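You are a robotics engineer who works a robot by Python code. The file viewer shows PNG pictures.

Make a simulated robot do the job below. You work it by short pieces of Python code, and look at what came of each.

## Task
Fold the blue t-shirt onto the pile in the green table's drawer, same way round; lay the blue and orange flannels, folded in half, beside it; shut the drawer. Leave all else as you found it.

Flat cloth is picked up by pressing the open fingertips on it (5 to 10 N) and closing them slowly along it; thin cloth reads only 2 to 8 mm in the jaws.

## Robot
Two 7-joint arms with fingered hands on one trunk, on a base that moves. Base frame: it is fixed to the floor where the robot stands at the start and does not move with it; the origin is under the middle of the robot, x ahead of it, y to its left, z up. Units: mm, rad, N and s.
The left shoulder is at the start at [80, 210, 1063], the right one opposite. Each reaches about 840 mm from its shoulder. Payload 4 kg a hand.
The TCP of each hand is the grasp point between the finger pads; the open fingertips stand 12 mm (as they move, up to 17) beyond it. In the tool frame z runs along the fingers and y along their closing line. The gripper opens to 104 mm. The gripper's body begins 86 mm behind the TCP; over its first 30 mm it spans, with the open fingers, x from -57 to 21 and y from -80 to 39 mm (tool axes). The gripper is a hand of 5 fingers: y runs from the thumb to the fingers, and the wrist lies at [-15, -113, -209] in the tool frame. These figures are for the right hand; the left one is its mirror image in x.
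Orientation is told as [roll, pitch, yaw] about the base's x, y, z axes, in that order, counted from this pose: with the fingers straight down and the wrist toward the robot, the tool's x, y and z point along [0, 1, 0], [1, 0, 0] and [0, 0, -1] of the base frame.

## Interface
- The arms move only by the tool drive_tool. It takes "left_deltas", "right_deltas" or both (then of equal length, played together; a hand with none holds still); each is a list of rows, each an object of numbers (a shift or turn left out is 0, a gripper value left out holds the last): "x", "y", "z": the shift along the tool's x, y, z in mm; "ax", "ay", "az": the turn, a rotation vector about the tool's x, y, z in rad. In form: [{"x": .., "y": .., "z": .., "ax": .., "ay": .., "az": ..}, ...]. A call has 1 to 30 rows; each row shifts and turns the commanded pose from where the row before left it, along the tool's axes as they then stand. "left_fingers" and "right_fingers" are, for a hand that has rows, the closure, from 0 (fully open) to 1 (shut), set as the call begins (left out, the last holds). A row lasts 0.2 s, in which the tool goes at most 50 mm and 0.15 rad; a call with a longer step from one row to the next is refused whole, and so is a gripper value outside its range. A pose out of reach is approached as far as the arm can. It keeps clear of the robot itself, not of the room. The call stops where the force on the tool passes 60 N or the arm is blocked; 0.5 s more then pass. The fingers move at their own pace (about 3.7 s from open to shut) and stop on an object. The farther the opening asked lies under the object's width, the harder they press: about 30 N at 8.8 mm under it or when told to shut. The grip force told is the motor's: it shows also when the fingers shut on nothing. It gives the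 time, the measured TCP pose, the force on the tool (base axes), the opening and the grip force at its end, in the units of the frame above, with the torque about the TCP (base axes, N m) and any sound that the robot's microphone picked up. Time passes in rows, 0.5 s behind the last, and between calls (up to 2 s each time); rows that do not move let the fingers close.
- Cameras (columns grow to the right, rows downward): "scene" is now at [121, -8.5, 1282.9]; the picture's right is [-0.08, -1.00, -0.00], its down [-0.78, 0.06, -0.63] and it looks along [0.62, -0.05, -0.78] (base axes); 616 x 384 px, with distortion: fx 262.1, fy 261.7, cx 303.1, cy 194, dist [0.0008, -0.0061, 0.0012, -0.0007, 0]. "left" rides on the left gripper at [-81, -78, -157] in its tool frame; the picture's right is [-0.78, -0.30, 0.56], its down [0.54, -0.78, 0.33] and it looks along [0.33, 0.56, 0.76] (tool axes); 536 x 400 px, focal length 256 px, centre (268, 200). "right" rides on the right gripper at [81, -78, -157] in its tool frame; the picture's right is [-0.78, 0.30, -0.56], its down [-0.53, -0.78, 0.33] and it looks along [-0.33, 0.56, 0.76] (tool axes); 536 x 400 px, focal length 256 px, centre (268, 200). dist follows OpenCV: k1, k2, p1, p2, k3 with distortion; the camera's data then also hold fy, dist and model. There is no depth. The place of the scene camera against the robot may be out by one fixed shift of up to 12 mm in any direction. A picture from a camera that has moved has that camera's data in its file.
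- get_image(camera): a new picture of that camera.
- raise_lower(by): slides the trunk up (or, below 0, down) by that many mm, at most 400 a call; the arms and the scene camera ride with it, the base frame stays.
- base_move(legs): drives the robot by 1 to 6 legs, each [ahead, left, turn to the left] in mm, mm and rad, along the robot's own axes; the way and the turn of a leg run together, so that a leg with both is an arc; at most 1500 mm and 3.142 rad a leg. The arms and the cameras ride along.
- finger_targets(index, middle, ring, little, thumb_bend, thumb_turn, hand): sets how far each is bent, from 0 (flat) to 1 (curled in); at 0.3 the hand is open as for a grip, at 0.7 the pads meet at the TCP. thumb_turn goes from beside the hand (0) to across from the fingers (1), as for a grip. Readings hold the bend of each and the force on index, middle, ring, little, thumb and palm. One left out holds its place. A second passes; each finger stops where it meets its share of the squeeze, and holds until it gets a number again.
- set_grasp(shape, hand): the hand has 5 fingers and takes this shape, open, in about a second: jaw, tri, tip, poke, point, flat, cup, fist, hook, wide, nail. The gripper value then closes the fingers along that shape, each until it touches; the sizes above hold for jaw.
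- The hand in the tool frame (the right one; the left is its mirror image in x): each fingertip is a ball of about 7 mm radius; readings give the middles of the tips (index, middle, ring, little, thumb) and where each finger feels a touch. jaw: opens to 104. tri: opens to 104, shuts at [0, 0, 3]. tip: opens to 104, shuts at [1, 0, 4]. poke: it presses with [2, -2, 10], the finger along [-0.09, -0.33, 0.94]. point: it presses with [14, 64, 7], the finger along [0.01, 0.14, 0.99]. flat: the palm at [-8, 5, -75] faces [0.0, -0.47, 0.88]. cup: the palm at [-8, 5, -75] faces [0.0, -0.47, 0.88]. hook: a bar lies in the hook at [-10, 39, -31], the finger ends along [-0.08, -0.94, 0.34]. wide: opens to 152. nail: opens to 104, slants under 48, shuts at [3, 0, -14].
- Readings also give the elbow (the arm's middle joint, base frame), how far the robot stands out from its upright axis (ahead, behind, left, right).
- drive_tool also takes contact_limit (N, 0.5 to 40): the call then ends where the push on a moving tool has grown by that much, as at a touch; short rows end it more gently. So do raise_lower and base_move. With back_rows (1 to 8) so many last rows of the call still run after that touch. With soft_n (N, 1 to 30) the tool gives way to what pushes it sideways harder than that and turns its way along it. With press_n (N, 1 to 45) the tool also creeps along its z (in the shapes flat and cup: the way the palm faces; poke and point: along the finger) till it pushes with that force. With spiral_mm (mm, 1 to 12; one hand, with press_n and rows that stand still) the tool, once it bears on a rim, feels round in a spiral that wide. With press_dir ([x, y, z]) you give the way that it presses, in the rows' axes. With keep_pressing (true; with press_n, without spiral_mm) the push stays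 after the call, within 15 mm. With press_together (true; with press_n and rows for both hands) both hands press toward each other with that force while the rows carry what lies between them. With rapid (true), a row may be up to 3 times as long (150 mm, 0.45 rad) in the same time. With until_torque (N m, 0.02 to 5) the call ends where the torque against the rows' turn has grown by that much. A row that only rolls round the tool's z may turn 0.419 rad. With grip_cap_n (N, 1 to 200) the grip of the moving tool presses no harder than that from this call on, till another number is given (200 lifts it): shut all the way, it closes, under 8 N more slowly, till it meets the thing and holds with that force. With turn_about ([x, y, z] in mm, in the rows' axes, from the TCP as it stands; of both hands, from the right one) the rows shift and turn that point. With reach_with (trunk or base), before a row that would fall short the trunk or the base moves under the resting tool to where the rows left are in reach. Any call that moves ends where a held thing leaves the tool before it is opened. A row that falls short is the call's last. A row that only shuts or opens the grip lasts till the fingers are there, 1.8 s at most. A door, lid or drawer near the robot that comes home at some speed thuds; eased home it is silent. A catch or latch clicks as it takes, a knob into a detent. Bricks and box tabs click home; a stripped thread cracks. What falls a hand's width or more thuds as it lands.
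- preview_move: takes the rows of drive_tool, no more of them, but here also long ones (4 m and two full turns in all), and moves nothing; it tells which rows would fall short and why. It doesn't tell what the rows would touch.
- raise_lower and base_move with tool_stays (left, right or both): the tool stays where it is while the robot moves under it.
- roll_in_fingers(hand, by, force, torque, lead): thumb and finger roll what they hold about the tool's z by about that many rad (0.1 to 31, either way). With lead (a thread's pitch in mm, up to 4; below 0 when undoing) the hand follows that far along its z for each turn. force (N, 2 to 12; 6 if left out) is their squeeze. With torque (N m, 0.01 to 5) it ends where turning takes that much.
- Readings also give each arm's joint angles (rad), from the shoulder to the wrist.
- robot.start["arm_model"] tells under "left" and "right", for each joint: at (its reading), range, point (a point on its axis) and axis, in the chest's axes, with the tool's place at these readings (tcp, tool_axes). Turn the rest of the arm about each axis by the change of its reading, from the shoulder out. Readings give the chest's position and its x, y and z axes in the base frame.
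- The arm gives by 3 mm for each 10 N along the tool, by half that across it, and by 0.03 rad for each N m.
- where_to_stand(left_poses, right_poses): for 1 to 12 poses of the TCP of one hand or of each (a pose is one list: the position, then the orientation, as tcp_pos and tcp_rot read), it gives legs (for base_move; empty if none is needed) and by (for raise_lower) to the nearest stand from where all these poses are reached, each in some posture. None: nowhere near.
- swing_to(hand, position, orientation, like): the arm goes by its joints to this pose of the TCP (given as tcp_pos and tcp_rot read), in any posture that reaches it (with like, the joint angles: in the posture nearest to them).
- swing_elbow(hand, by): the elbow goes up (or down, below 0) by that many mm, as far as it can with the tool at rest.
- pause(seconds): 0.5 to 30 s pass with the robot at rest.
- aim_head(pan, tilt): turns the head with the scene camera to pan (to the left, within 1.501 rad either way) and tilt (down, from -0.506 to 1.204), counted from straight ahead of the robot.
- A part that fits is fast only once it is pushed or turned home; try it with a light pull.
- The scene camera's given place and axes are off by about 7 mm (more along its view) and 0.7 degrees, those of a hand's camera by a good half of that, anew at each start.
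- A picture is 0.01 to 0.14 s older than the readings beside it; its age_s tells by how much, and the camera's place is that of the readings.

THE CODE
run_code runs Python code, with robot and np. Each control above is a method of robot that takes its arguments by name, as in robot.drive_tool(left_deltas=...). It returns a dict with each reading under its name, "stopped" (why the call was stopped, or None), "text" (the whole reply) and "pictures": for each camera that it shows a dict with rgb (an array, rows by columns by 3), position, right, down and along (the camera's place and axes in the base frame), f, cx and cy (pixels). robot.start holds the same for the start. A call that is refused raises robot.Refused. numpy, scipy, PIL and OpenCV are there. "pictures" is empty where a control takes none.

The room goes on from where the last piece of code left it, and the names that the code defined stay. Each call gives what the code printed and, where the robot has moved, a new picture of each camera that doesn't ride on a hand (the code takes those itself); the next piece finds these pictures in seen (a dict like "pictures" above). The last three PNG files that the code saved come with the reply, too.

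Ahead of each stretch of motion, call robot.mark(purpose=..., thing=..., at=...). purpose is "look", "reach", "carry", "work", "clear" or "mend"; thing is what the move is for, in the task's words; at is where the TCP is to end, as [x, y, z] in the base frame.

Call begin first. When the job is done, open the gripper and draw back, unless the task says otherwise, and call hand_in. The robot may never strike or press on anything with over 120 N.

Request:
begin()

```text
The code runs in /workdir/runs/start0.
t: 0.0
left_tcp_pos: [418.6, 86.5, 836.1]
left_tcp_rot: [0.005, 0.002, 0.0]
left_force: [0.0, 0.0, 0.0]
left_wrist_torque: [0.0, 0.0, 0.0]
left_finger_gap: 103.7
left_grip_force: 0.0
left_shape: jaw
left_bend: [0.3, 0.3, 0.3, 0.3, 0.3, 0.97]
left_finger forces: [0.0, 0.1, 0.0, 0.1, 0.0, 0.0]
left_fingertips: [[-5.9, 58.5, 3.3], [10.3, 59.5, 4.7], [27.8, 60.6, -0.2], [43.2, 57.3, -18.9], [0.2, -59.0, 1.6]]
left_joint angles: [-1.312, 0.707, 1.037, 2.155, -0.709, -1.714, -0.225]
left_elbow: [111.0, 25.0, 829.0]
right_tcp_pos: [480.6, -332.3, 907.9]
right_tcp_rot: [0.002, 0.004, 0.0]
right_force: [0.0, 0.0, 0.0]
right_wrist_torque: [0.0, 0.0, 0.0]
right_finger_gap: 103.7
right_grip_force: 0.1
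right_shape: jaw
right_bend: [0.3, 0.3, 0.3, 0.3, 0.3, 0.97]
right_finger forces: [0.0, 0.1, 0.0, 0.0, 0.1, 0.1]
right_fingertips: [[7.3, 58.0, 3.1], [-11.0, 59.1, 4.5], [-28.1, 59.6, -0.5], [-42.5, 56.4, -18.7], [0.6, -59.1, 1.9]]
right_joint angles: [1.145, 1.093, -0.904, 1.881, 0.949, -1.691, 0.316]
right_elbow: [173.0, -454.0, 914.0]
trunk travel left (down, up): [-438.0, 402.0]
robot x, y, heading: [-0.6, 3.2, 0.0]
stands out: [560.0, 270.0, 290.0, 530.0]
chest position: [2.1, -1.5, 1063.1]
chest axes: [[1.0, 0.0, -0.002], [0.0, 1.0, 0.0014], [0.002, -0.0014, 1.0]]
head pan, tilt: [-0.077, 0.892]
at 0 s; pictures: scene
```

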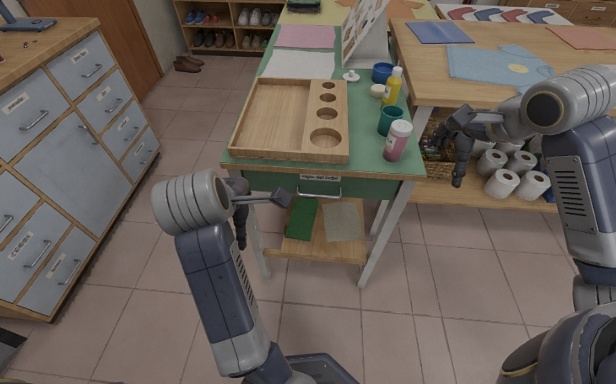

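```python
import numpy as np, cv2, json
from PIL import Image
print(robot.start.keys())
for k,v in robot.start.items():
    if k not in('pictures','text'): print(k, v)
def save(p,name,s=2):
    im=Image.fromarray(p['rgb']); im=im.resize((im.width*s,im.height*s),Image.LANCZOS); im.save(name)
r=robot.get_image(camera='scene')
print(r.keys())
p=r['pictures']['scene']; print({k:v for k,v in p.items() if k!='rgb'})
save(p,'s0.png',3)
for c in ('left','right'):
    r=robot.get_image(camera=c); save(r['pictures'][c],c+'0.png')
```

```text
dict_keys(['stopped', 'text', 't', 'left_tcp_pos', 'left_tcp_rot', 'left_force', 'left_wrist_torque', 'left_finger_gap', 'left_grip_force', 'left_shape', 'left_bend', 'left_finger forces', 'left_fingertips', 'left_joint angles', 'left_elbow', 'right_tcp_pos', 'right_tcp_rot', 'right_force', 'right_wrist_torque', 'right_finger_gap', 'right_grip_force', 'right_shape', 'right_bend', 'right_finger forces', 'right_fingertips', 'right_joint angles', 'right_elbow', 'trunk travel left (down, up)', 'robot x, y, heading', 'stands out', 'chest position', 'chest axes', 'head pan, tilt', 'pictures', 'arm_model'])
stopped None
t 0.0
left_tcp_pos [418.6, 86.5, 836.1]
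left_tcp_rot [0.005, 0.002, 0.0]
left_force [0.0, 0.0, 0.0]
left_wrist_torque [0.0, 0.0, 0.0]
left_finger_gap 103.7
left_grip_force 0.0
left_shape jaw
left_bend [0.3, 0.3, 0.3, 0.3, 0.3, 0.97]
left_finger forces [0.0, 0.1, 0.0, 0.1, 0.0, 0.0]
left_fingertips [[-5.9, 58.5, 3.3], [10.3, 59.5, 4.7], [27.8, 60.6, -0.2], [43.2, 57.3, -18.9], [0.2, -59.0, 1.6]]
left_joint angles [-1.312, 0.707, 1.037, 2.155, -0.709, -1.714, -0.225]
left_elbow [111.0, 25.0, 829.0]
right_tcp_pos [480.6, -332.3, 907.9]
right_tcp_rot [0.002, 0.004, 0.0]
right_force [0.0, 0.0, 0.0]
right_wrist_torque [0.0, 0.0, 0.0]
right_finger_gap 103.7
right_grip_force 0.1
right_shape jaw
right_bend [0.3, 0.3, 0.3, 0.3, 0.3, 0.97]
right_finger forces [0.0, 0.1, 0.0, 0.0, 0.1, 0.1]
right_fingertips [[7.3, 58.0, 3.1], [-11.0, 59.1, 4.5], [-28.1, 59.6, -0.5], [-42.5, 56.4, -18.7], [0.6, -59.1, 1.9]]
right_joint angles [1.145, 1.093, -0.904, 1.881, 0.949, -1.691, 0.316]
right_elbow [173.0, -454.0, 914.0]
trunk travel left (down, up) [-438.0, 402.0]
robot x, y, heading [-0.6, 3.2, 0.0]
stands out [560.0, 270.0, 290.0, 530.0]
chest position [2.1, -1.5, 1063.1]
chest axes [[1.0, 0.0, -0.002], [0.0, 1.0, 0.0014], [0.002, -0.0014, 1.0]]
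head pan, tilt [-0.077, 0.892]
arm_model {'left': {'at': [-1.31301, 0.70756, 1.03638, 2.15513, -0.70913, -1.71409, -0.22445], 'range': [[-1.8675, 1.8675], [-1.15192, 2.16421], [-2.56563, 2.56563], [0.03491, 2.56563], [-2.86234, 2.86234], [-2.00713, 2.00713], [-3.00197, 3.00197]], 'point': [[77.8, 211.6, 70.0], [77.9, 211.5, 0.0], [93.0, 154.8, -68.3], [109.5, 25.7, -234.3], [162.0, 58.9, -158.5], [301.5, 103.4, -16.4], [343.7, 103.5, -72.3]], 'axis': [[-0.002, 0.0014, 1.0], [-0.967, -0.2549, -0.0015], [-0.1672, 0.6295, 0.7588], [-0.3269, -0.7615, 0.5598], [-0.6836, -0.2185, -0.6964], [0.1768, -0.9753, 0.1324], [-0.6033, -0.0011, 0.7975]], 'slides': [False, False, False, False, False, False, False], 'tcp': [415.3, 88.8, -225.5], 'tool_axes': [[0.0006, 1.0, 0.0019], [1.0, -0.0006, 0.0018], [0.0018, 0.0019, -1.0]]}, 'right': {'at': [1.14529, 1.09258, -0.90321, 1.88129, 0.94911, -1.6921, 0.31678], 'range': [[-1.8675, 1.8675], [-1.15192, 2.16421], [-2.56563, 2.56563], [0.03491, 2.56563], [-2.86234, 2.86234], [-2.00713, 2.00713], [-3.00197, 3.00197]], 'point': [[77.8, -208.4, 70.5], [77.9, -208.5, 0.5], [111.0, -281.4, -40.7], [171.5, -452.6, -148.0], [224.7, -407.9, -78.8], [363.4, -344.7, 56.8], [405.5, -344.8, 1.0]], 'axis': [[0.002, -0.0014, -1.0], [-0.9108, -0.4128, -0.0012], [0.3674, -0.8092, -0.4584], [-0.416, -0.5838, 0.6972], [0.6798, 0.3096, 0.6649], [0.2487, -0.9501, 0.1882], [0.6027, -0.0003, -0.798]], 'slides': [False, False, False, False, False, False, False], 'tcp': [477.1, -329.8, -152.3], 'tool_axes': [[-0.0001, 1.0, -0.0005], [1.0, 0.0001, 0.0011], [0.0011, -0.0005, -1.0]]}}
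dict_keys(['stopped', 'text', 'taken', 'pictures'])
{'position': array([ 121. ,   -8.5, 1282.9]), 'right': array([-0.0762, -0.9971, -0.0012]), 'down': array([-0.7769,  0.0601, -0.6267]), 'along': array([ 0.625 , -0.0468, -0.7793]), 'f': 262.1, 'cx': 303.1, 'cy': 194.0, 'fy': 261.7, 'dist': array([ 0.0008, -0.0061,  0.0012, -0.0007,  0.    ]), 'model': 'radial', 'age_s': 0.026}
at 0 s; pictures: s0.png, left0.png, right0.png
```

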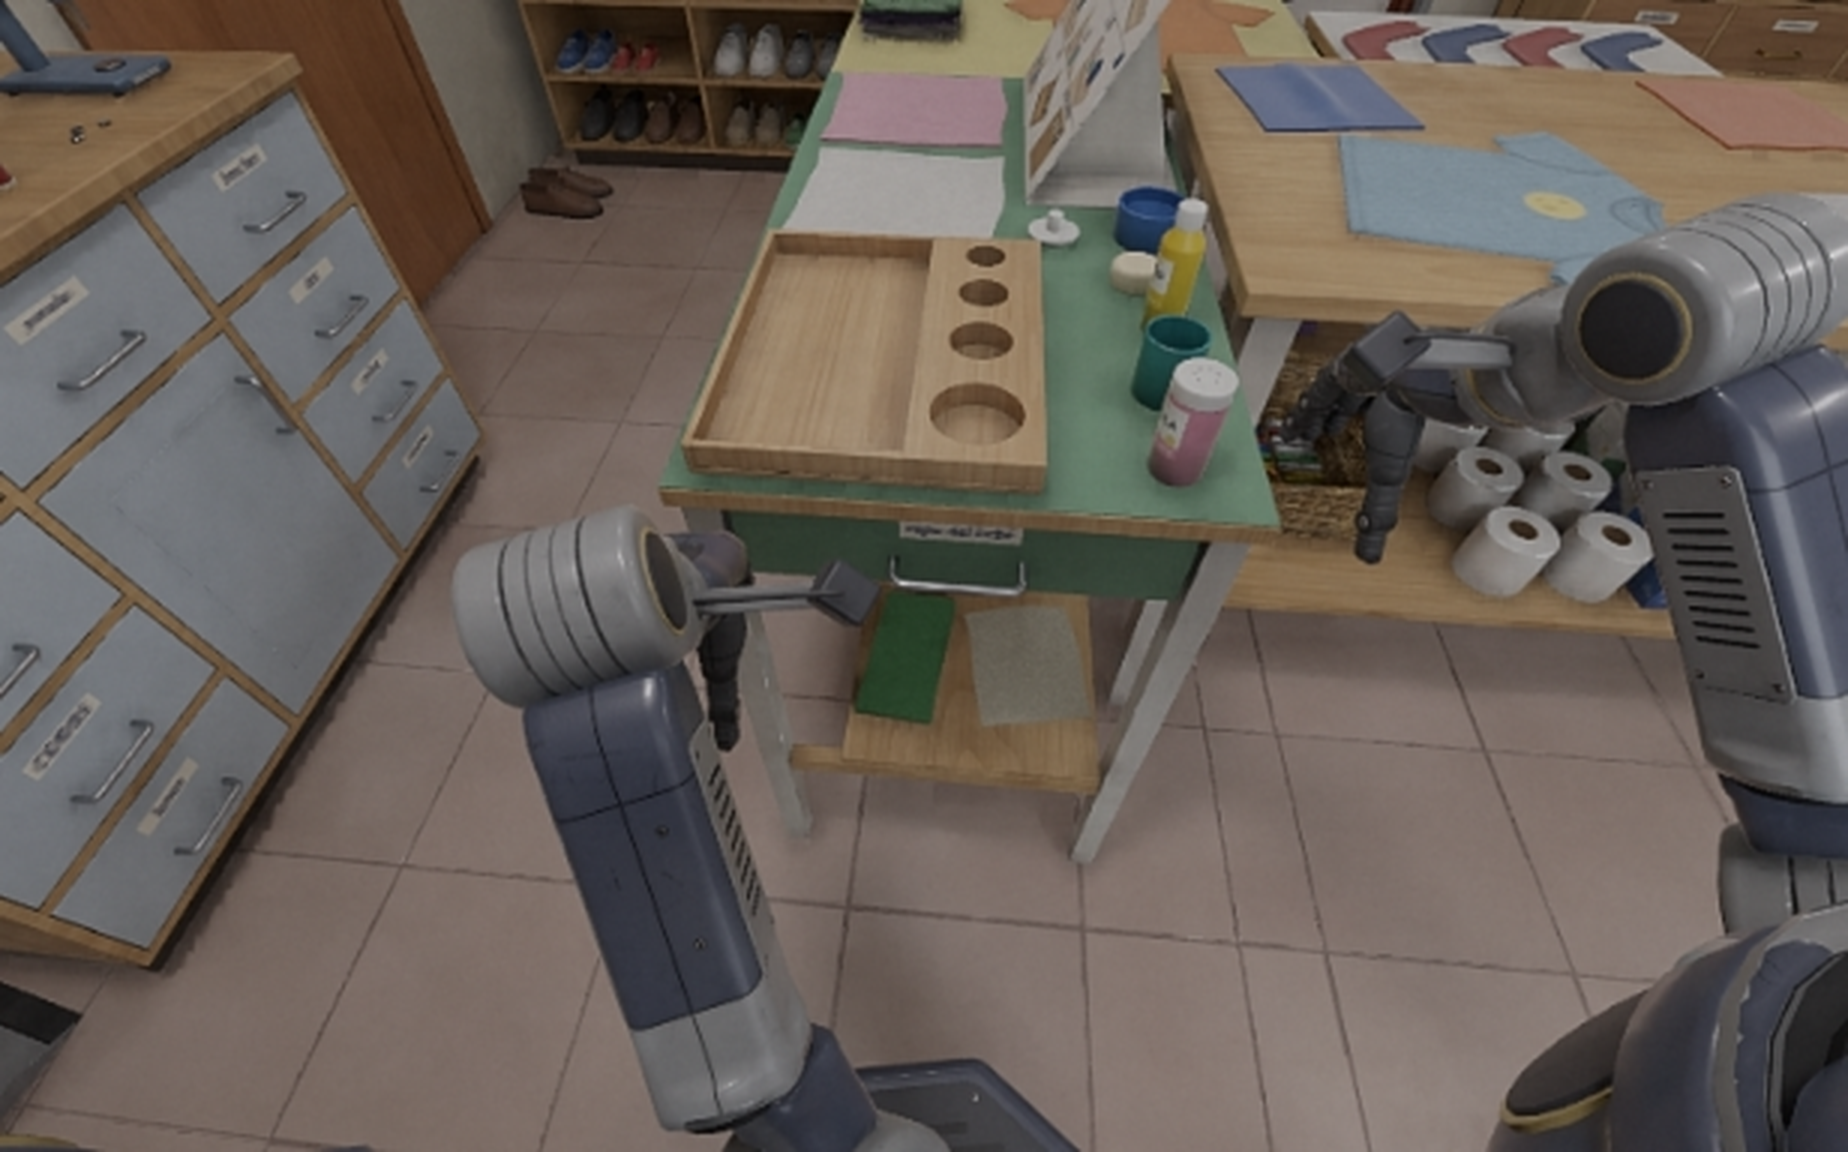

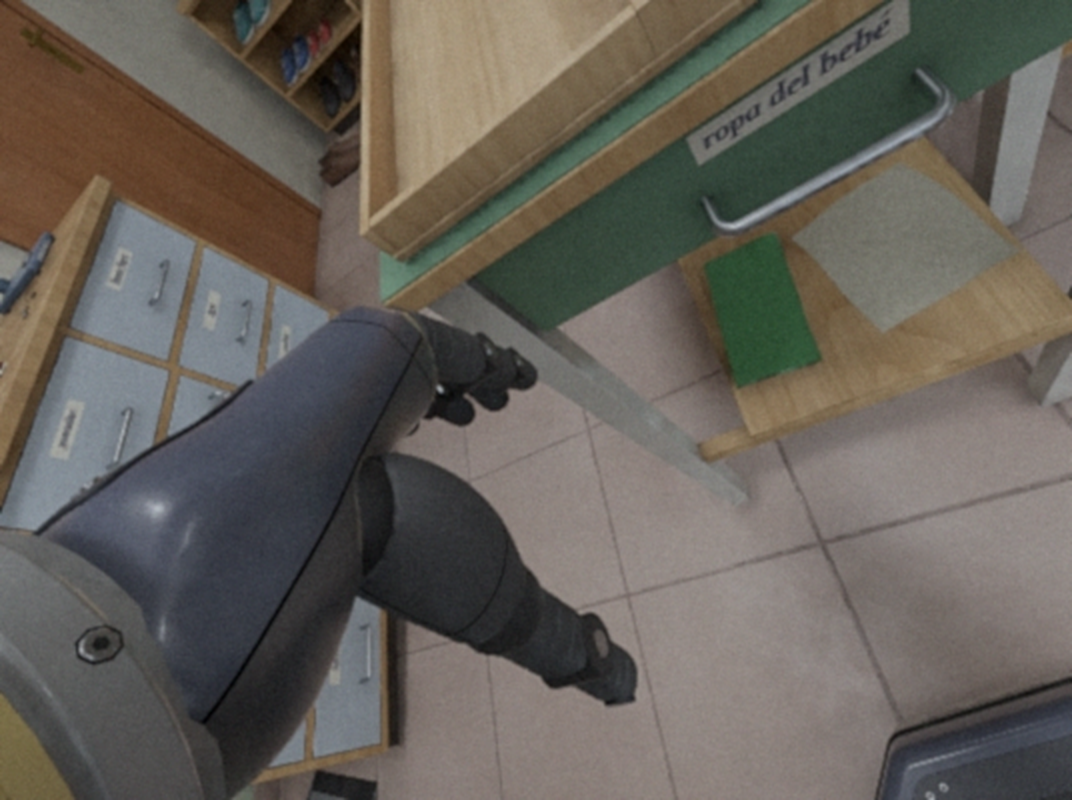

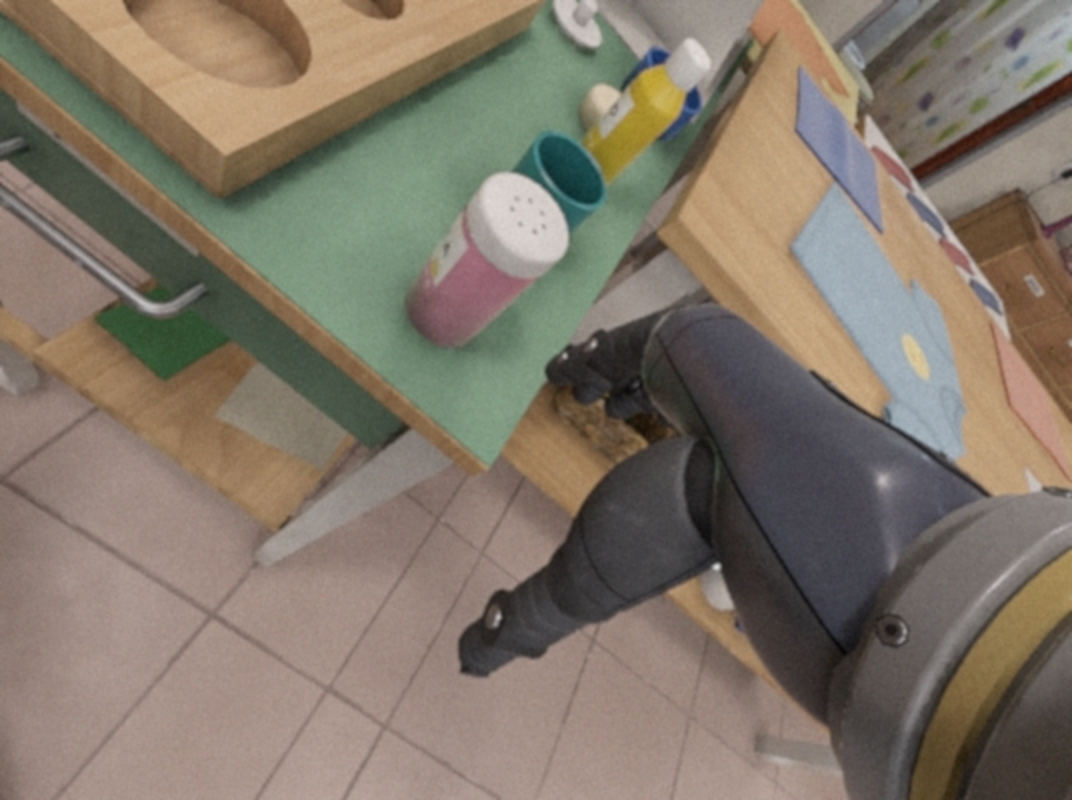

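```python
def ray(p,u,v):
    fx=p['f']; fy=p.get('fy',fx)
    if 'dist' in p and p['dist'] is not None:
        K=np.array([[fx,0,p['cx']],[0,fy,p['cy']],[0,0,1.]])
        x,y=cv2.undistortPoints(np.array([[[u,v]]],float),K,np.array(p['dist'],float))[0,0]
    else:
        x=(u-p['cx'])/fx; y=(v-p['cy'])/fy
    d=np.array(p['along'])+x*np.array(p['right'])+y*np.array(p['down'])
    return np.array(p['position'],float), d/np.linalg.norm(d)
def onz(p,u,v,z):
    o,d=ray(p,u,v); return o+d*(z-o[2])/d[2]
def tri(*obs):
    A=np.zeros((3,3));b=np.zeros(3);R=[]
    for p,u,v in obs:
        o,d=ray(p,u,v);M=np.eye(3)-np.outer(d,d);A+=M;b+=M@o;R.append((o,M))
    X=np.linalg.solve(A,b)
    return X,[round(float(np.linalg.norm(M@(X-o))),1) for o,M in R]
def proj(p,X):
    X=np.atleast_2d(np.array(X,float))-np.array(p['position'])
    x=X@np.array(p['right']);y=X@np.array(p['down']);z=X@np.array(p['along'])
    x=x/z;y=y/z
    if p.get('dist') is not None:
        k1,k2,p1,p2,k3=p['dist'];r2=x*x+y*y;c=1+k1*r2+k2*r2**2+k3*r2**3
        x,y=x*c+2*p1*x*y+p2*(r2+2*x*x), y*c+p1*(r2+2*y*y)+2*p2*x*y
    return np.stack([p['cx']+p['f']*x,p['cy']+p.get('fy',p['f'])*y],-1)
def pic(c): return robot.get_image(camera=c)['pictures'][c]
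S0=pic('scene');L0=pic('left');R0=pic('right')
np.set_printoptions(precision=1,suppress=True)
def up(u,v,s): return ((u+.5)/s-.5,(v+.5)/s-.5)
print('green FL top',tri((S0,*up(662,490,3)),(L0,*up(384,300,2))))
print('green FR top',tri((S0,*up(1279,527,3)),(R0,*up(488,464,2))))
print('wood FL top',tri((S0,*up(1247,297,3)),(R0,*up(678,218,2))))
print('shirt hem near',tri((S0,*up(1349,231,3)),(R0,*up(794,245,2))))
print('shirt hem far',tri((S0,*up(1340,136,3)),(R0,*up(836,184,2))))
print('handle R base',tri((S0,*up(1022,563,3)),(R0,*up(203,290,2)),(L0,*up(920,72,2))))
print('handle L base',tri((S0,*up(894,558,3)),(L0,*up(705,201,2))))
print('handle R corner',tri((S0,*up(1021,590,3)),(R0,*up(160,312,2)),(L0,*up(946,106,2))))
print('handle L corner',tri((S0,*up(896,582,3)),(L0,*up(727,228,2))))
robot.mark(purpose='look',thing='blue t-shirt and flannels',at=[480.6,-332.3,907.9])
r=robot.aim_head(pan=-0.75,tilt=0.6)
S1=pic('scene'); save(S1,'s1.png',3)
```

```text
green FL top (array([623.5, 168.4, 805.1]), [0.1, 0.1])
green FR top (array([ 532.3, -344.6,  811.2]), [3.8, 3.8])
wood FL top (array([ 873.9, -435.5,  810.1]), [0.5, 0.5])
shirt hem near (array([ 965.6, -584.6,  833.2]), [3.3, 3.3])
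shirt hem far (array([1229.5, -688.8,  829.6]), [2.3, 2.3])
handle R base (array([ 575.3, -154.2,  725.6]), [10.2, 4.4, 6.1])
handle L base (array([561.1, -29.7, 762.8]), [5.0, 5.0])
handle R corner (array([ 546.4, -147.4,  725.3]), [8.3, 3.0, 5.9])
handle L corner (array([515.7, -27.1, 786.8]), [4.0, 4.0])
at 1 s; pictures: scene, s1.png
```

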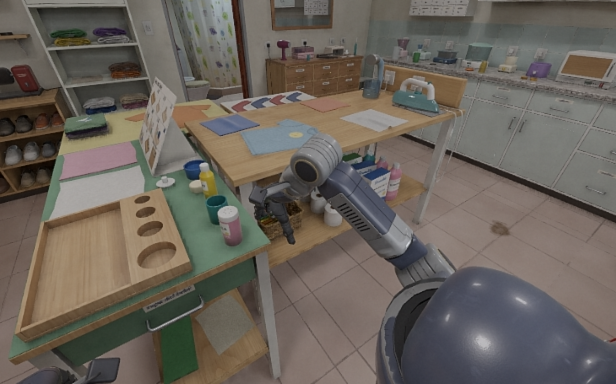

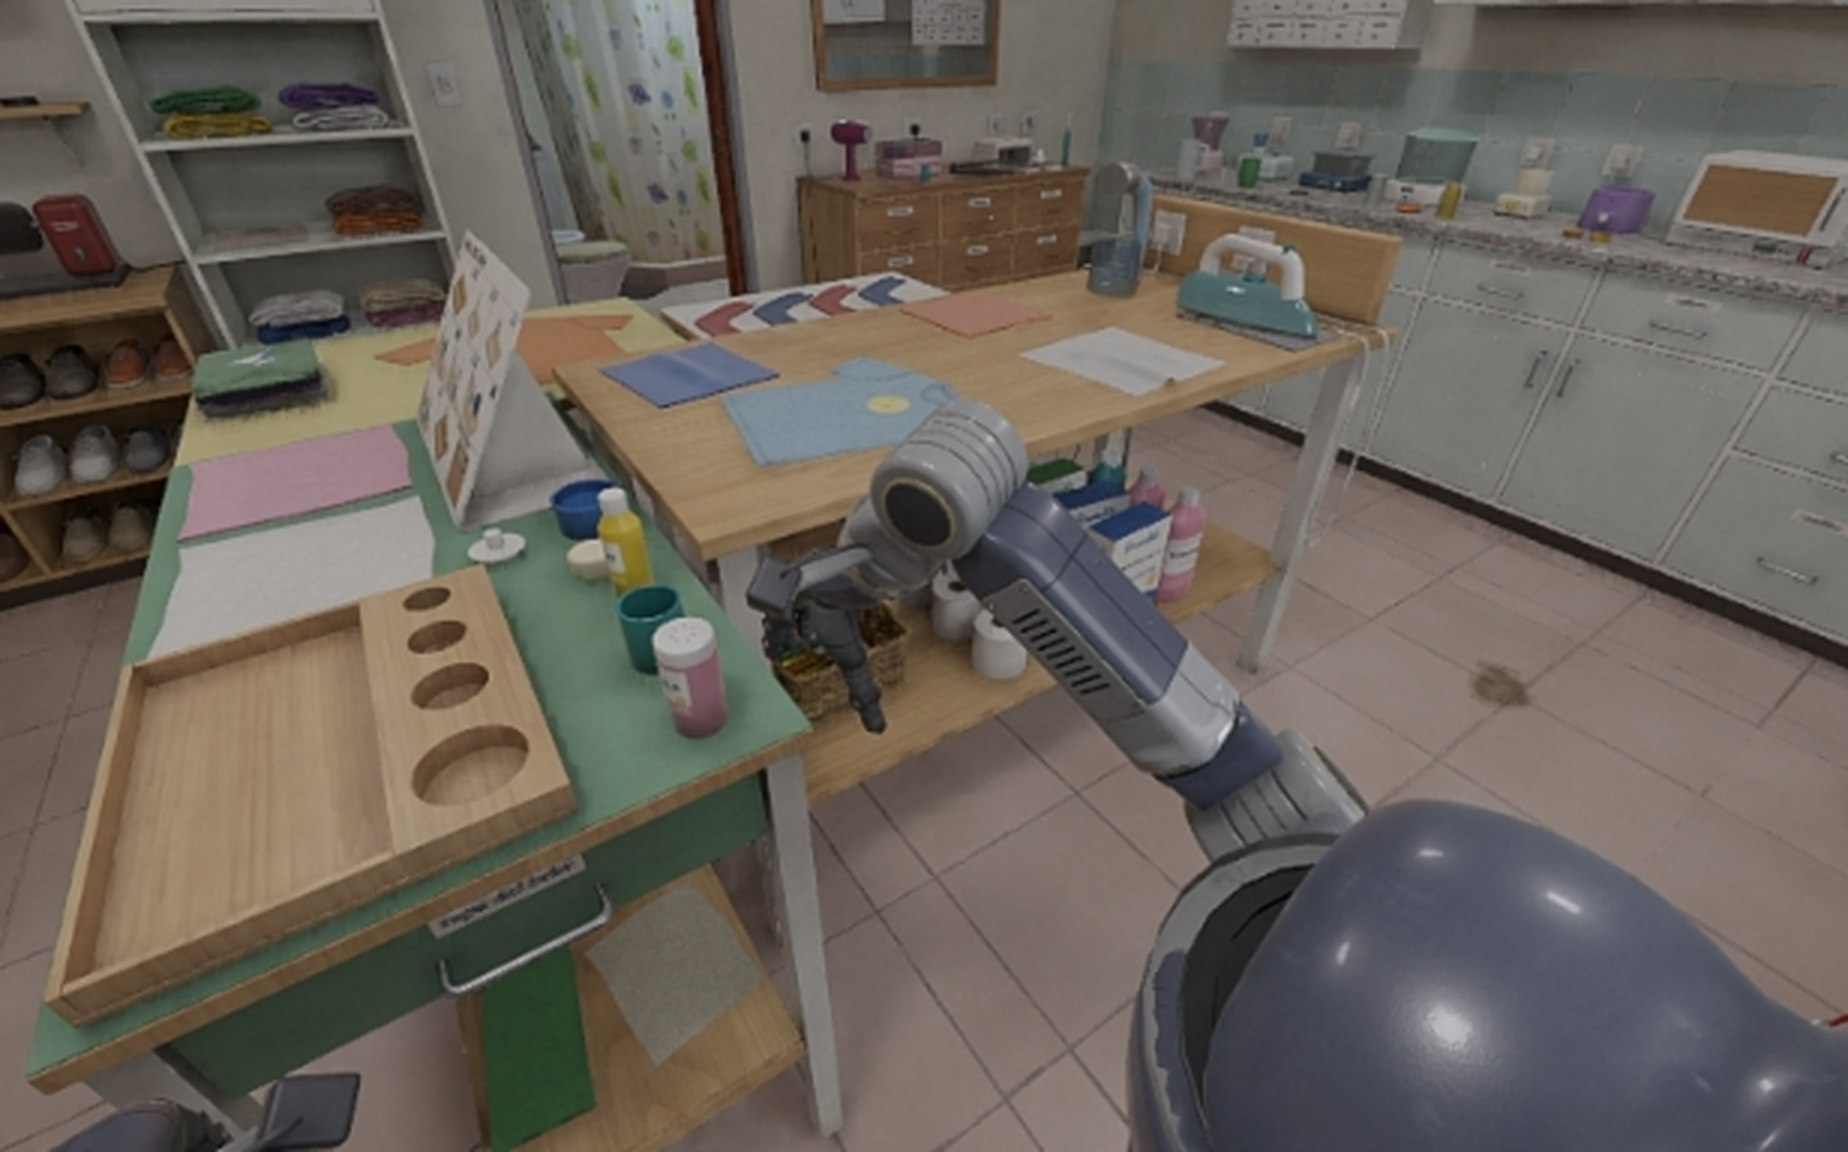

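```python
def ortho(p,z,x0,x1,y0,y1,res=2.0,name=None,grid=100,T=None):
    # picture: up=+x, left=+y   (optional frame T=(ox,oy,yaw))
    xs=np.arange(x1,x0,-res); ys=np.arange(y1,y0,-res)
    X,Y=np.meshgrid(xs,ys,indexing='ij')
    if T is not None:
        c,s=np.cos(T[2]),np.sin(T[2]); Xw=T[0]+c*X-s*Y; Yw=T[1]+s*X+c*Y
    else: Xw,Yw=X,Y
    P=np.stack([Xw.ravel(),Yw.ravel(),np.full(X.size,z,float)],1)
    uv=proj(p,P); dep=(P-np.array(p['position']))@np.array(p['along'])
    ang=dep/np.linalg.norm(P-np.array(p['position']),axis=1)
    uv[ang<0.45]=-100
    m=uv.reshape(X.shape+(2,)).astype(np.float32)
    im=cv2.remap(p['rgb'],m[...,0],m[...,1],cv2.INTER_CUBIC).copy()
    if grid:
        ov=im.copy()
        for x in np.arange(np.ceil(x0/grid)*grid,x1,grid):
            r=int(round((x1-x)/res)); cv2.line(ov,(0,r),(im.shape[1],r),(255,255,0),1)
        for y in np.arange(np.ceil(y0/grid)*grid,y1,grid):
            c=int(round((y1-y)/res)); cv2.line(ov,(c,0),(c,im.shape[0]),(255,255,0),1)
        im=cv2.addWeighted(ov,0.3,im,0.7,0)
        for x in np.arange(np.ceil(x0/grid)*grid,x1,grid):
            r=int(round((x1-x)/res)); cv2.putText(im,str(int(x)),(2,r-2),0,0.4,(255,0,0),1)
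        for y in np.arange(np.ceil(y0/grid)*grid,y1,grid):
            c=int(round((y1-y)/res)); cv2.putText(im,str(int(y)),(c+2,12),0,0.4,(255,0,0),1)
    if name: Image.fromarray(im).save(name)
    return im
ortho(S1,825,300,1900,-2300,300,2,'o1.png')
ortho(S0,808,300,1700,-1300,400,1.5,'o0.png')
def crop(p,u0,v0,u1,v1,s,name):
    im=Image.fromarray(p['rgb'][v0:v1,u0:u1]); im=im.resize((im.width*s,im.height*s),Image.BICUBIC); im.save(name)
crop(S1,130,60,330,190,7,'c.png')
```

```text
at 1 s; pictures: o1.png, o0.png, c.png
```

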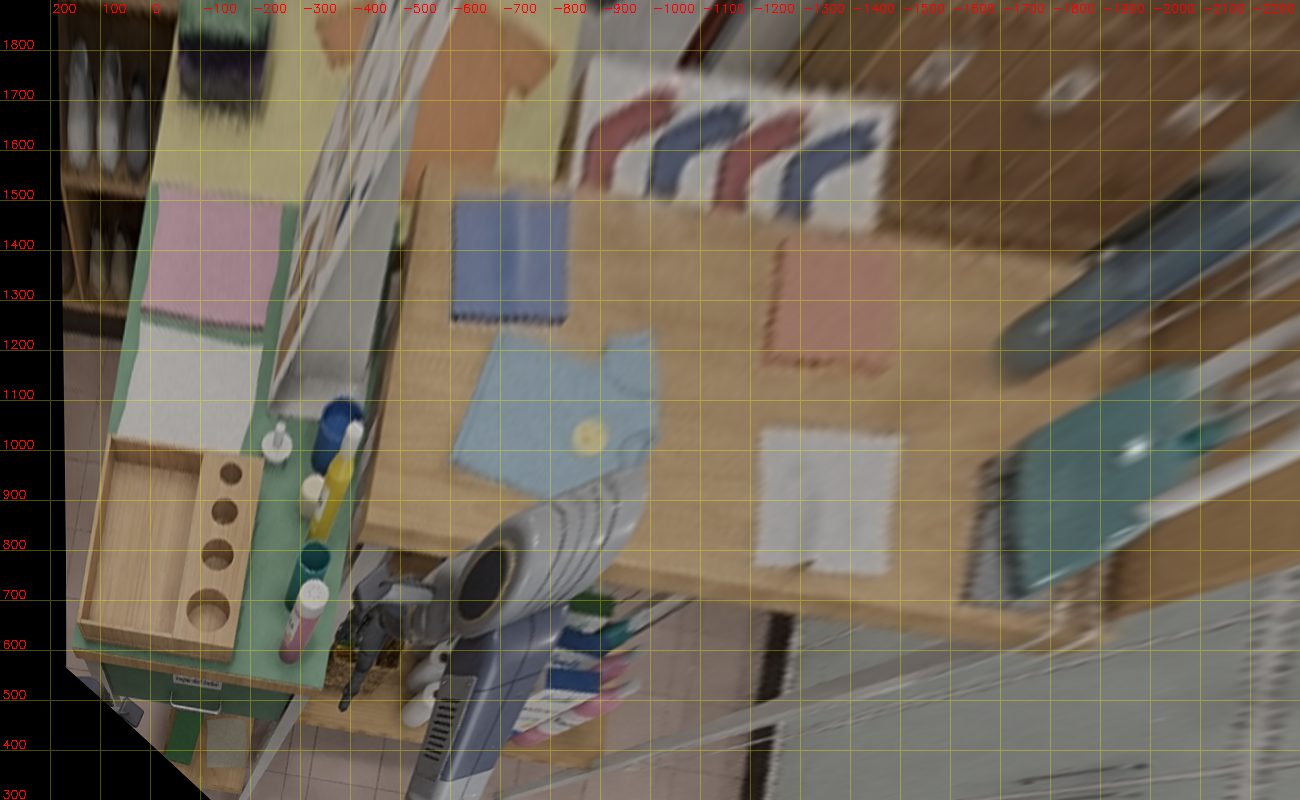

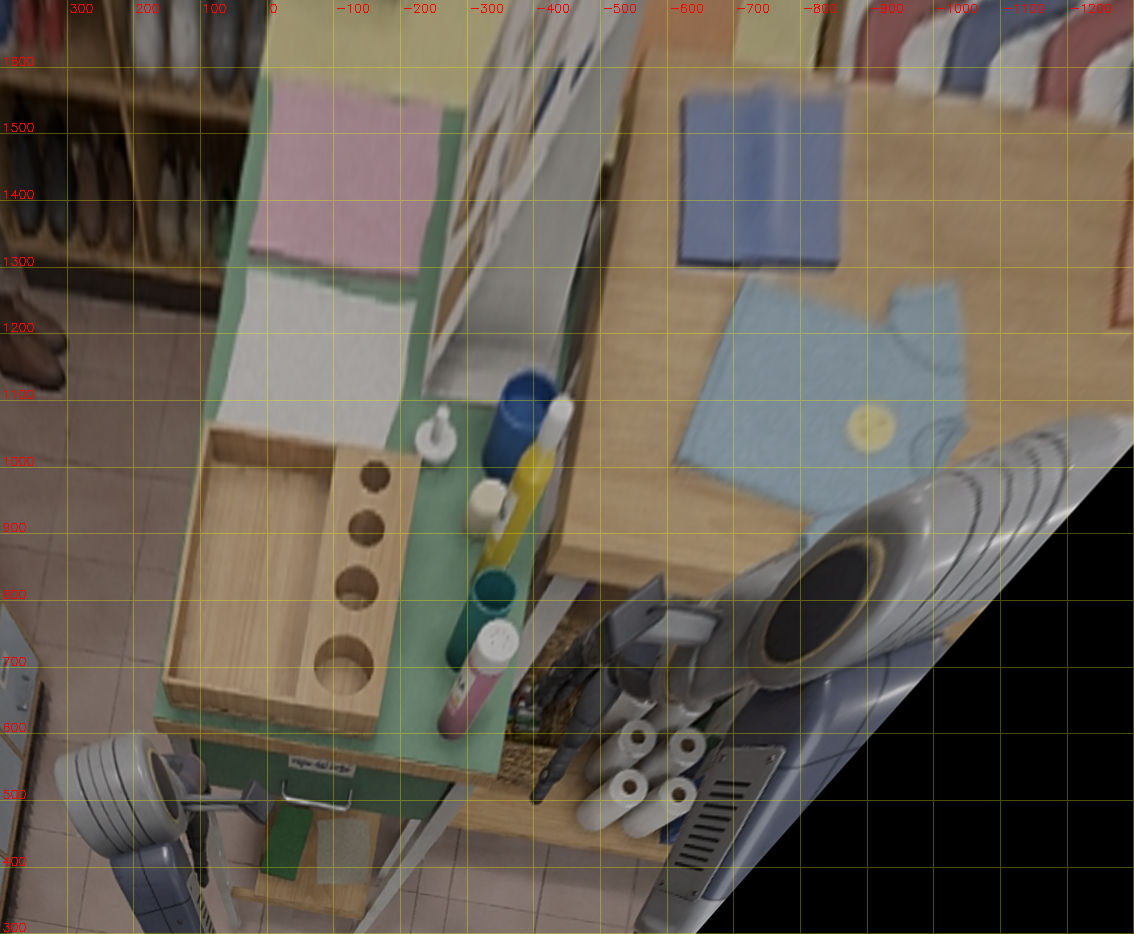

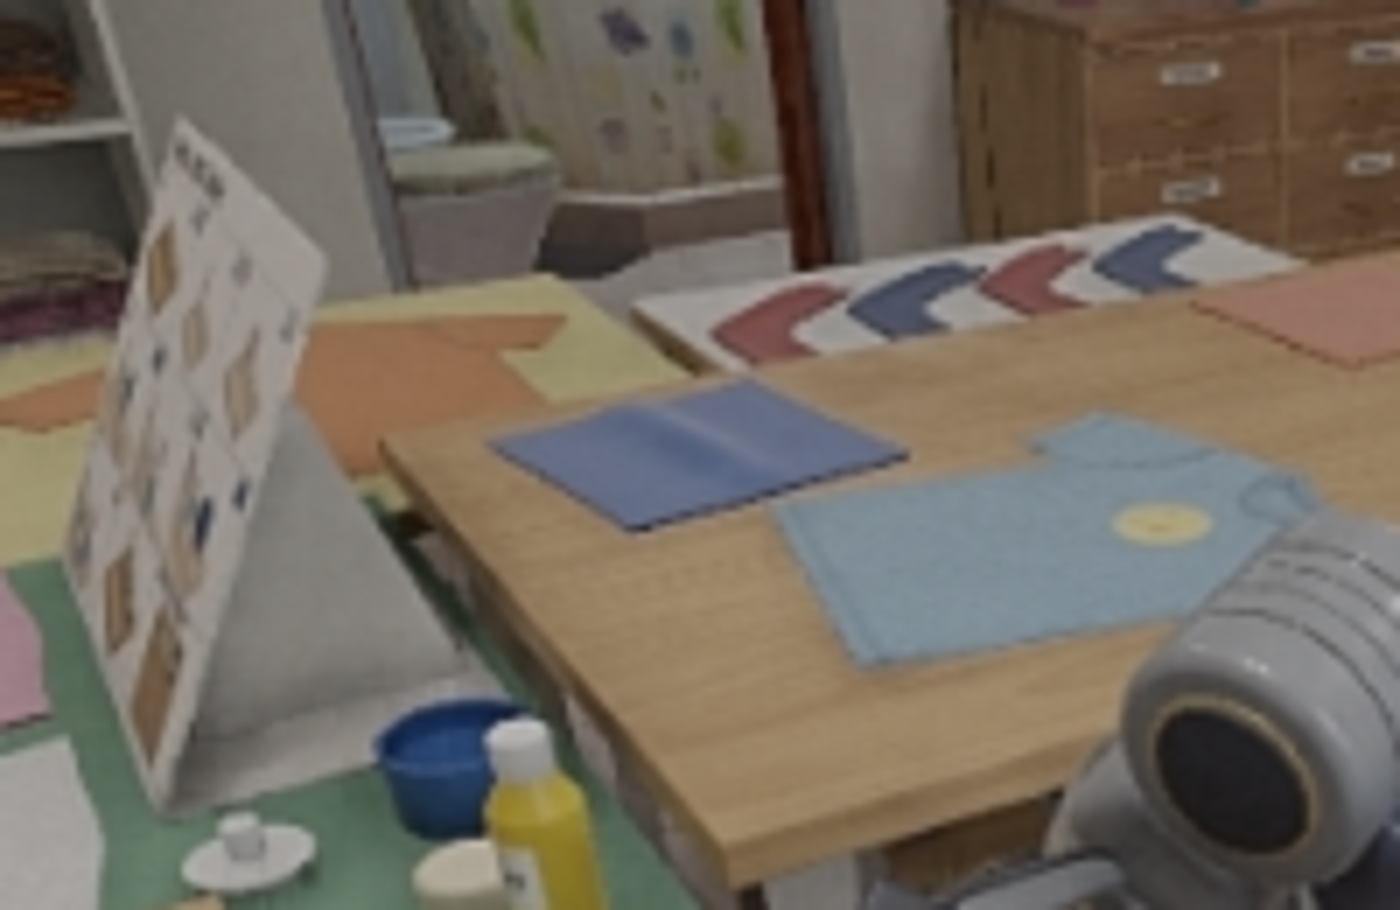

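```python
def crop(p,u0,v0,u1,v1,s,name,step=10,pts=None):
    im=cv2.resize(p['rgb'][v0:v1,u0:u1],None,fx=s,fy=s,interpolation=cv2.INTER_CUBIC).copy()
    if step:
        for u in range(int(np.ceil(u0/step)*step),u1,step):
            c=int((u-u0+.5)*s); cv2.line(im,(c,0),(c,8),(255,255,0),1); cv2.putText(im,str(u),(c-12,20),0,0.38,(255,255,0),1)
        for v in range(int(np.ceil(v0/step)*step),v1,step):
            c=int((v-v0+.5)*s); cv2.line(im,(0,c),(8,c),(255,255,0),1); cv2.putText(im,str(v),(10,c+4),0,0.38,(255,255,0),1)
    if pts is not None:
        for u,v in proj(p,pts): cv2.circle(im,(int((u-u0+.5)*s),int((v-v0+.5)*s)),3,(255,0,0),-1)
    Image.fromarray(im).save(name); return im
crop(L0,330,0,500,140,6,'a.png')
crop(R0,0,40,220,240,5,'b.png')
crop(S1,120,270,230,350,9,'c.png')
print(L0['position'],R0['position'],S1['position'])
```

```text
[341.2   4.8 993.1] [ 403.3 -251.2 1064.4] [ 109.3  -73.4 1311.1]
at 1 s; pictures: a.png, b.png, c.png
```

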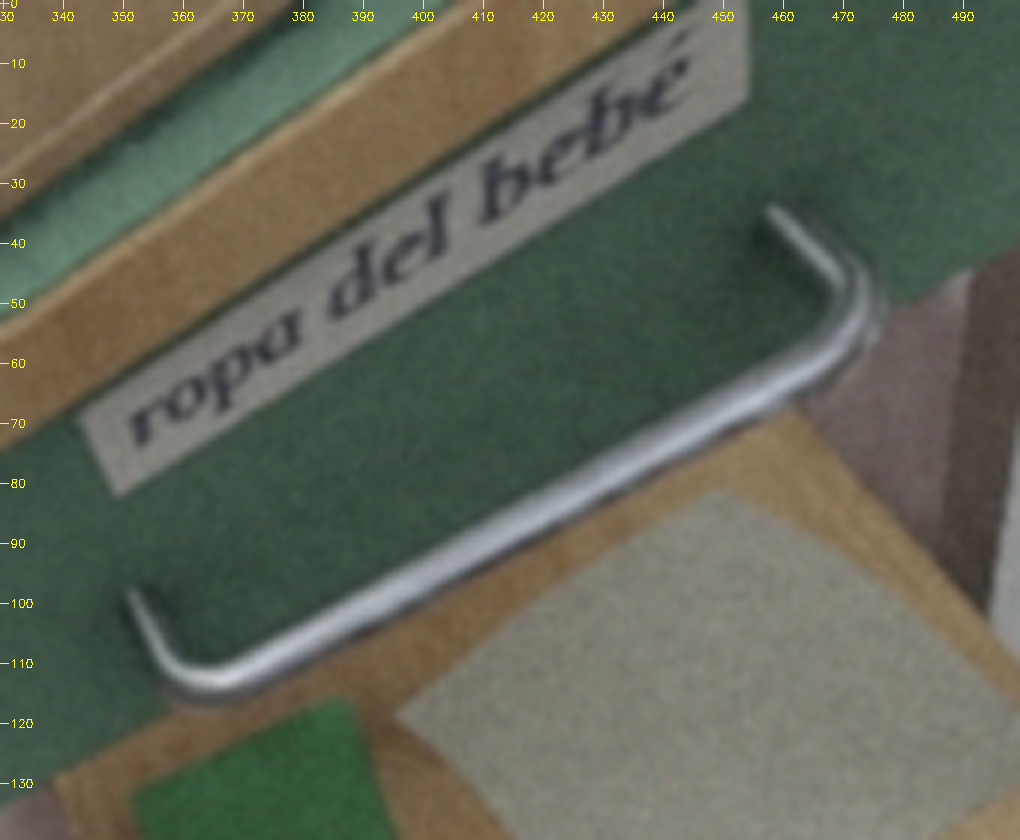

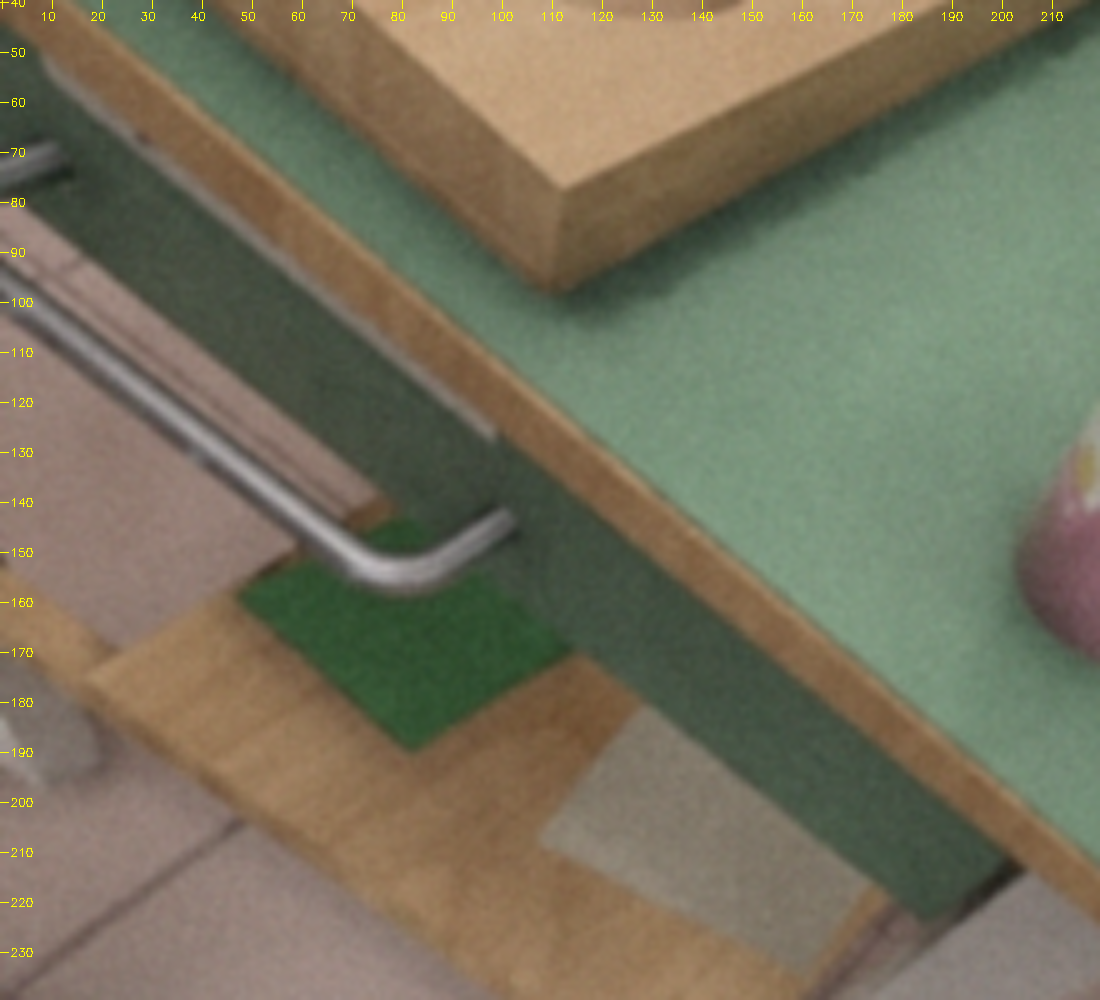

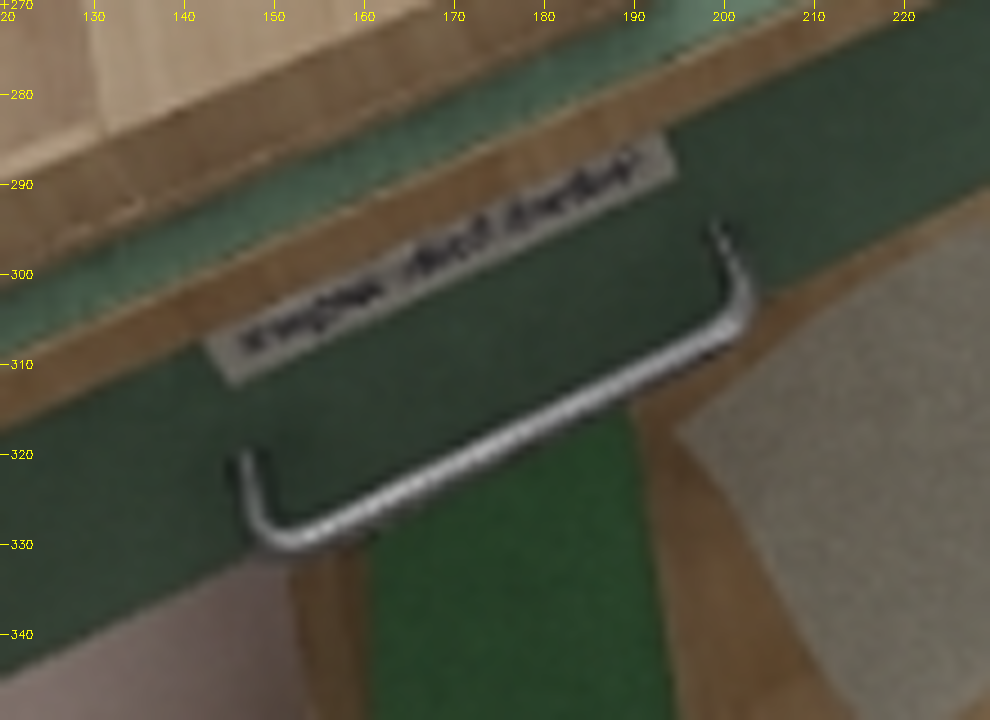

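```python
YAW=-0.176
def Rz(a): return np.array([[np.cos(a),-np.sin(a),0],[np.sin(a),np.cos(a),0],[0,0,1.]])
def toT(X): return np.array(X,float)@Rz(YAW)
def toB(X): return np.array(X,float)@Rz(YAW).T
for nm,o in dict(Lb=[(L0,351.5,99),(R0,11,71.5)],Rb=[(L0,458,35),(R0,101.5,144)],Rc=[(L0,476,54),(R0,79,158.5)],lab=[(L0,454.5,16),(R0,98.5,128)],labL=[(L0,349,82),(R0,9,55)]).items():
    X,e=tri(*o); print(nm,X,toT(X),e)
for nm,o in dict(Lb=[(L0,351.5,99),(R0,11,71.5),(S1,146.5,320)],Rb=[(L0,458,35),(R0,101.5,144),(S1,199.3,295)]).items():
    X,e=tri(*o); print(nm,X,toT(X),e)
for z in (705,712,720):
    print(z,'L0 bar',toT(onz(L0,380,106.5,z)),toT(onz(L0,450,70,z)),'R0 bar',toT(onz(R0,10,103,z)),toT(onz(R0,60,143,z)))
print('drawer bottom edge',toT(tri((L0,*up(556,328,2)),(S1,*up(227,1096,3)))[0]), toT(tri((R0,185,224),(S0,*up(1182,601,3)))[0]))
print('top edge', toT(onz(L0,330,53,806)),toT(onz(L0,404,0,806)),toT(onz(R0,20,42,806)),toT(onz(R0,218,210,806)))
print('wood edge',[toT(onz(S1,*up(u,v,3),825)) for u,v in [(702,545),(1393,332),(555,370)]])
```

```text
Lb [595.4 -38.2 721.3] [592.9  66.7 721.3] [0.4, 0.4]
Rb [ 573.8 -157.9  724.6] [592.6 -55.  724.6] [0.5, 0.5]
Rc [ 541.2 -152.2  723.4] [559.5 -55.1 723.4] [1.9, 1.9]
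lab [ 573.2 -152.8  753.8] [591.1 -50.  753.8] [1.9, 1.9]
labL [593.6 -43.2 750.9] [592.   61.4 750.9] [0.6, 0.6]
Lb [596.9 -37.8 723.3] [594.3  67.3 723.3] [2.0, 2.9, 4.9]
Rb [ 574.6 -156.8  726.6] [593.2 -53.8 726.6] [2.6, 1.7, 4.2]
705 L0 bar [572.8  41.1 705. ] [570.3 -37.3 705. ] R0 bar [568.6  45.1 705. ] [568.2 -20.4 705. ]
712 L0 bar [567.   41.7 712. ] [564.6 -34.9 712. ] R0 bar [566.2  40.8 712. ] [565.8 -23.5 712. ]
720 L0 bar [560.4  42.3 720. ] [558.1 -32.  720. ] R0 bar [563.3  35.8 720. ] [562.9 -26.9 720. ]
drawer bottom edge [895.1 385.2 307.2] [ 595.2 -198.7  692.5]
top edge [583.9  65.8 806. ] [585.6  -8.3 806. ] [582.9  28.  806. ] [ 584.8 -211.1  806. ]
wood edge [array([ 910.5, -274.7,  825. ]), array([  936.5, -1759.1,   825. ]), array([1626.2, -268.6,  825. ])]
at 1 s; pictures: none, as the robot has not moved
```

```python
from scipy.spatial.transform import Rotation as Rot, Slerp
from scipy.optimize import least_squares
AM=robot.start['arm_model']
R00=np.array([[0,1,0],[1,0,0],[0,0,-1.]]).T
def RofRPY(rpy): return Rot.from_euler('xyz',rpy).as_matrix()@R00
def RPYofR(R): return Rot.from_matrix(R@R00.T).as_euler('xyz')
def rod(a,t):
    a=np.array(a,float);a/=np.linalg.norm(a);K=np.array([[0,-a[2],a[1]],[a[2],0,-a[0]],[-a[1],a[0],0]])
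    return np.eye(3)+np.sin(t)*K+(1-np.cos(t))*K@K
def fk(h,q):
    m=AM[h];R=np.eye(3);t=np.zeros(3);P=[];A=[]
    for i in range(7):
        p=np.array(m['point'][i]);P.append(R@p+t);A.append(R@np.array(m['axis'][i]))
        Ri=rod(m['axis'][i],q[i]-m['at'][i]);t=t+R@(p-Ri@p);R=R@Ri
    return R@np.array(m['tcp'])+t,R@np.array(m['tool_axes']).T,np.array(P),np.array(A)
def ik(h,p,R,q0,it=80):
    q=np.array(q0,float);rg=np.array(AM[h]['range']);mid=rg.mean(1);half=(rg[:,1]-rg[:,0])/2
    for k in range(it):
        x,Rx,P,A=fk(h,q)
        e=np.r_[(p-x)/300,Rot.from_matrix(R@Rx.T).as_rotvec()]
        if np.linalg.norm(e)<1e-3: break
        J=np.vstack([np.cross(A,x-P).T/300,A.T])
        w=1/(1+30*np.maximum(0,np.abs((q-mid)/half)-0.8)); Jw=J*w
        dq=w*(Jw.T@np.linalg.solve(Jw@Jw.T+0.003*np.eye(6),e))
        dq*=min(1,0.4/np.abs(dq).max()); q=np.clip(q+dq,rg[:,0]+.03,rg[:,1]-.03)
    x,Rx,P,A=fk(h,q)
    return q,np.linalg.norm(p-x),np.linalg.norm(Rot.from_matrix(R@Rx.T).as_rotvec()),P[3]
st=robot.start
def TR(rpy): return Rz(YAW)@RofRPY(rpy)   # table-frame rpy -> base rotation
def pose(pT,rpyT): return list(map(float,toB(pT)))+list(map(float,RPYofR(TR(rpyT))))
for pitch in (-1.0,-1.2):
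    r=robot.where_to_stand(left_poses=[pose([x,6,721],[0,pitch,0]) for x in (565,480,400,300,230)])
    print(r['text'])
np.set_printoptions(precision=2,suppress=True)
for base in ([0,-250,1063],[-80,-200,1063],[-50,-250,1163]):
    q=st['left_joint angles'];print(base)
    for x in (500,565,480,400,300,230):
        q,e,a,el=ik('left',np.array([x,6,721])-base,RofRPY([0,-1.0,0]),q);print(x,q,round(e,1),round(a,2),el)
```

```text
legs: []
by: 0.0
legs: []
by: -100.0
[0, -250, 1063]
500 [-0.01 -0.3   0.22  1.65 -0.6   0.36  0.65] 0.0 0.0 [ -28.08  207.5  -281.36]
565 [-0.09 -0.08  0.29  1.49 -0.72  0.31  0.73] 0.0 0.0 [  34.6   209.12 -297.55]
480 [-0.02 -0.37  0.23  1.69 -0.53  0.38  0.6 ] 0.0 0.0 [ -47.14  209.05 -273.44]
400 [ 0.07 -0.63  0.2   1.81 -0.46  0.53  0.54] 0.2 0.0 [-112.79  192.89 -231.72]
300 [ 0.16 -0.93  0.24  1.85 -0.39  0.81  0.49] 0.0 0.0 [-169.94  167.39 -164.41]
230 [ 0.23 -1.09  0.3   1.8  -0.39  1.05  0.51] 0.0 0.0 [-188.05  141.77 -121.69]
[-80, -200, 1063]
500 [-0.36 -0.05  0.37  1.47 -0.06  0.23  0.08] 0.1 0.0 [  43.17  216.58 -298.64]
565 [-0.31  0.18  0.41  1.25 -0.44  0.24  0.37] 0.1 0.0 [ 109.35  192.85 -298.47]
480 [-0.3  -0.12  0.29  1.52  0.03  0.24  0.  ] 0.1 0.0 [  23.41  221.94 -295.53]
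400 [-0.23 -0.4   0.17  1.71  0.23  0.33 -0.16] 0.0 0.0 [ -52.52  237.86 -269.64]
300 [-0.19 -0.73  0.08  1.84  0.26  0.54 -0.18] 0.0 0.0 [-133.84  250.23 -209.93]
230 [-0.18 -0.96  0.03  1.87  0.25  0.74 -0.17] 0.2 0.0 [-174.52  257.5  -156.75]
[-50, -250, 1163]
500 [-0.11 -0.04  0.33  1.11 -0.4   0.61  0.36] 0.1 0.0 [  46.59  207.92 -299.04]
565 [-0.08  0.18  0.38  0.9  -0.52  0.62  0.39] 0.3 0.0 [ 113.56  200.75 -298.38]
480 [-0.16 -0.11  0.36  1.16 -0.35  0.62  0.34] 0.0 0.0 [  27.04  212.08 -296.36]
400 [-0.15 -0.36  0.29  1.32 -0.19  0.69  0.25] 0.2 0.0 [ -43.95  223.35 -274.63]
300 [-0.09 -0.63  0.23  1.42 -0.11  0.86  0.21] 0.0 0.0 [-113.3   223.66 -231.73]
230 [-0.05 -0.79  0.21  1.42 -0.1   1.02  0.2 ] 0.1 0.0 [-148.36  219.43 -197.85]
at 1 s; pictures: scene
```

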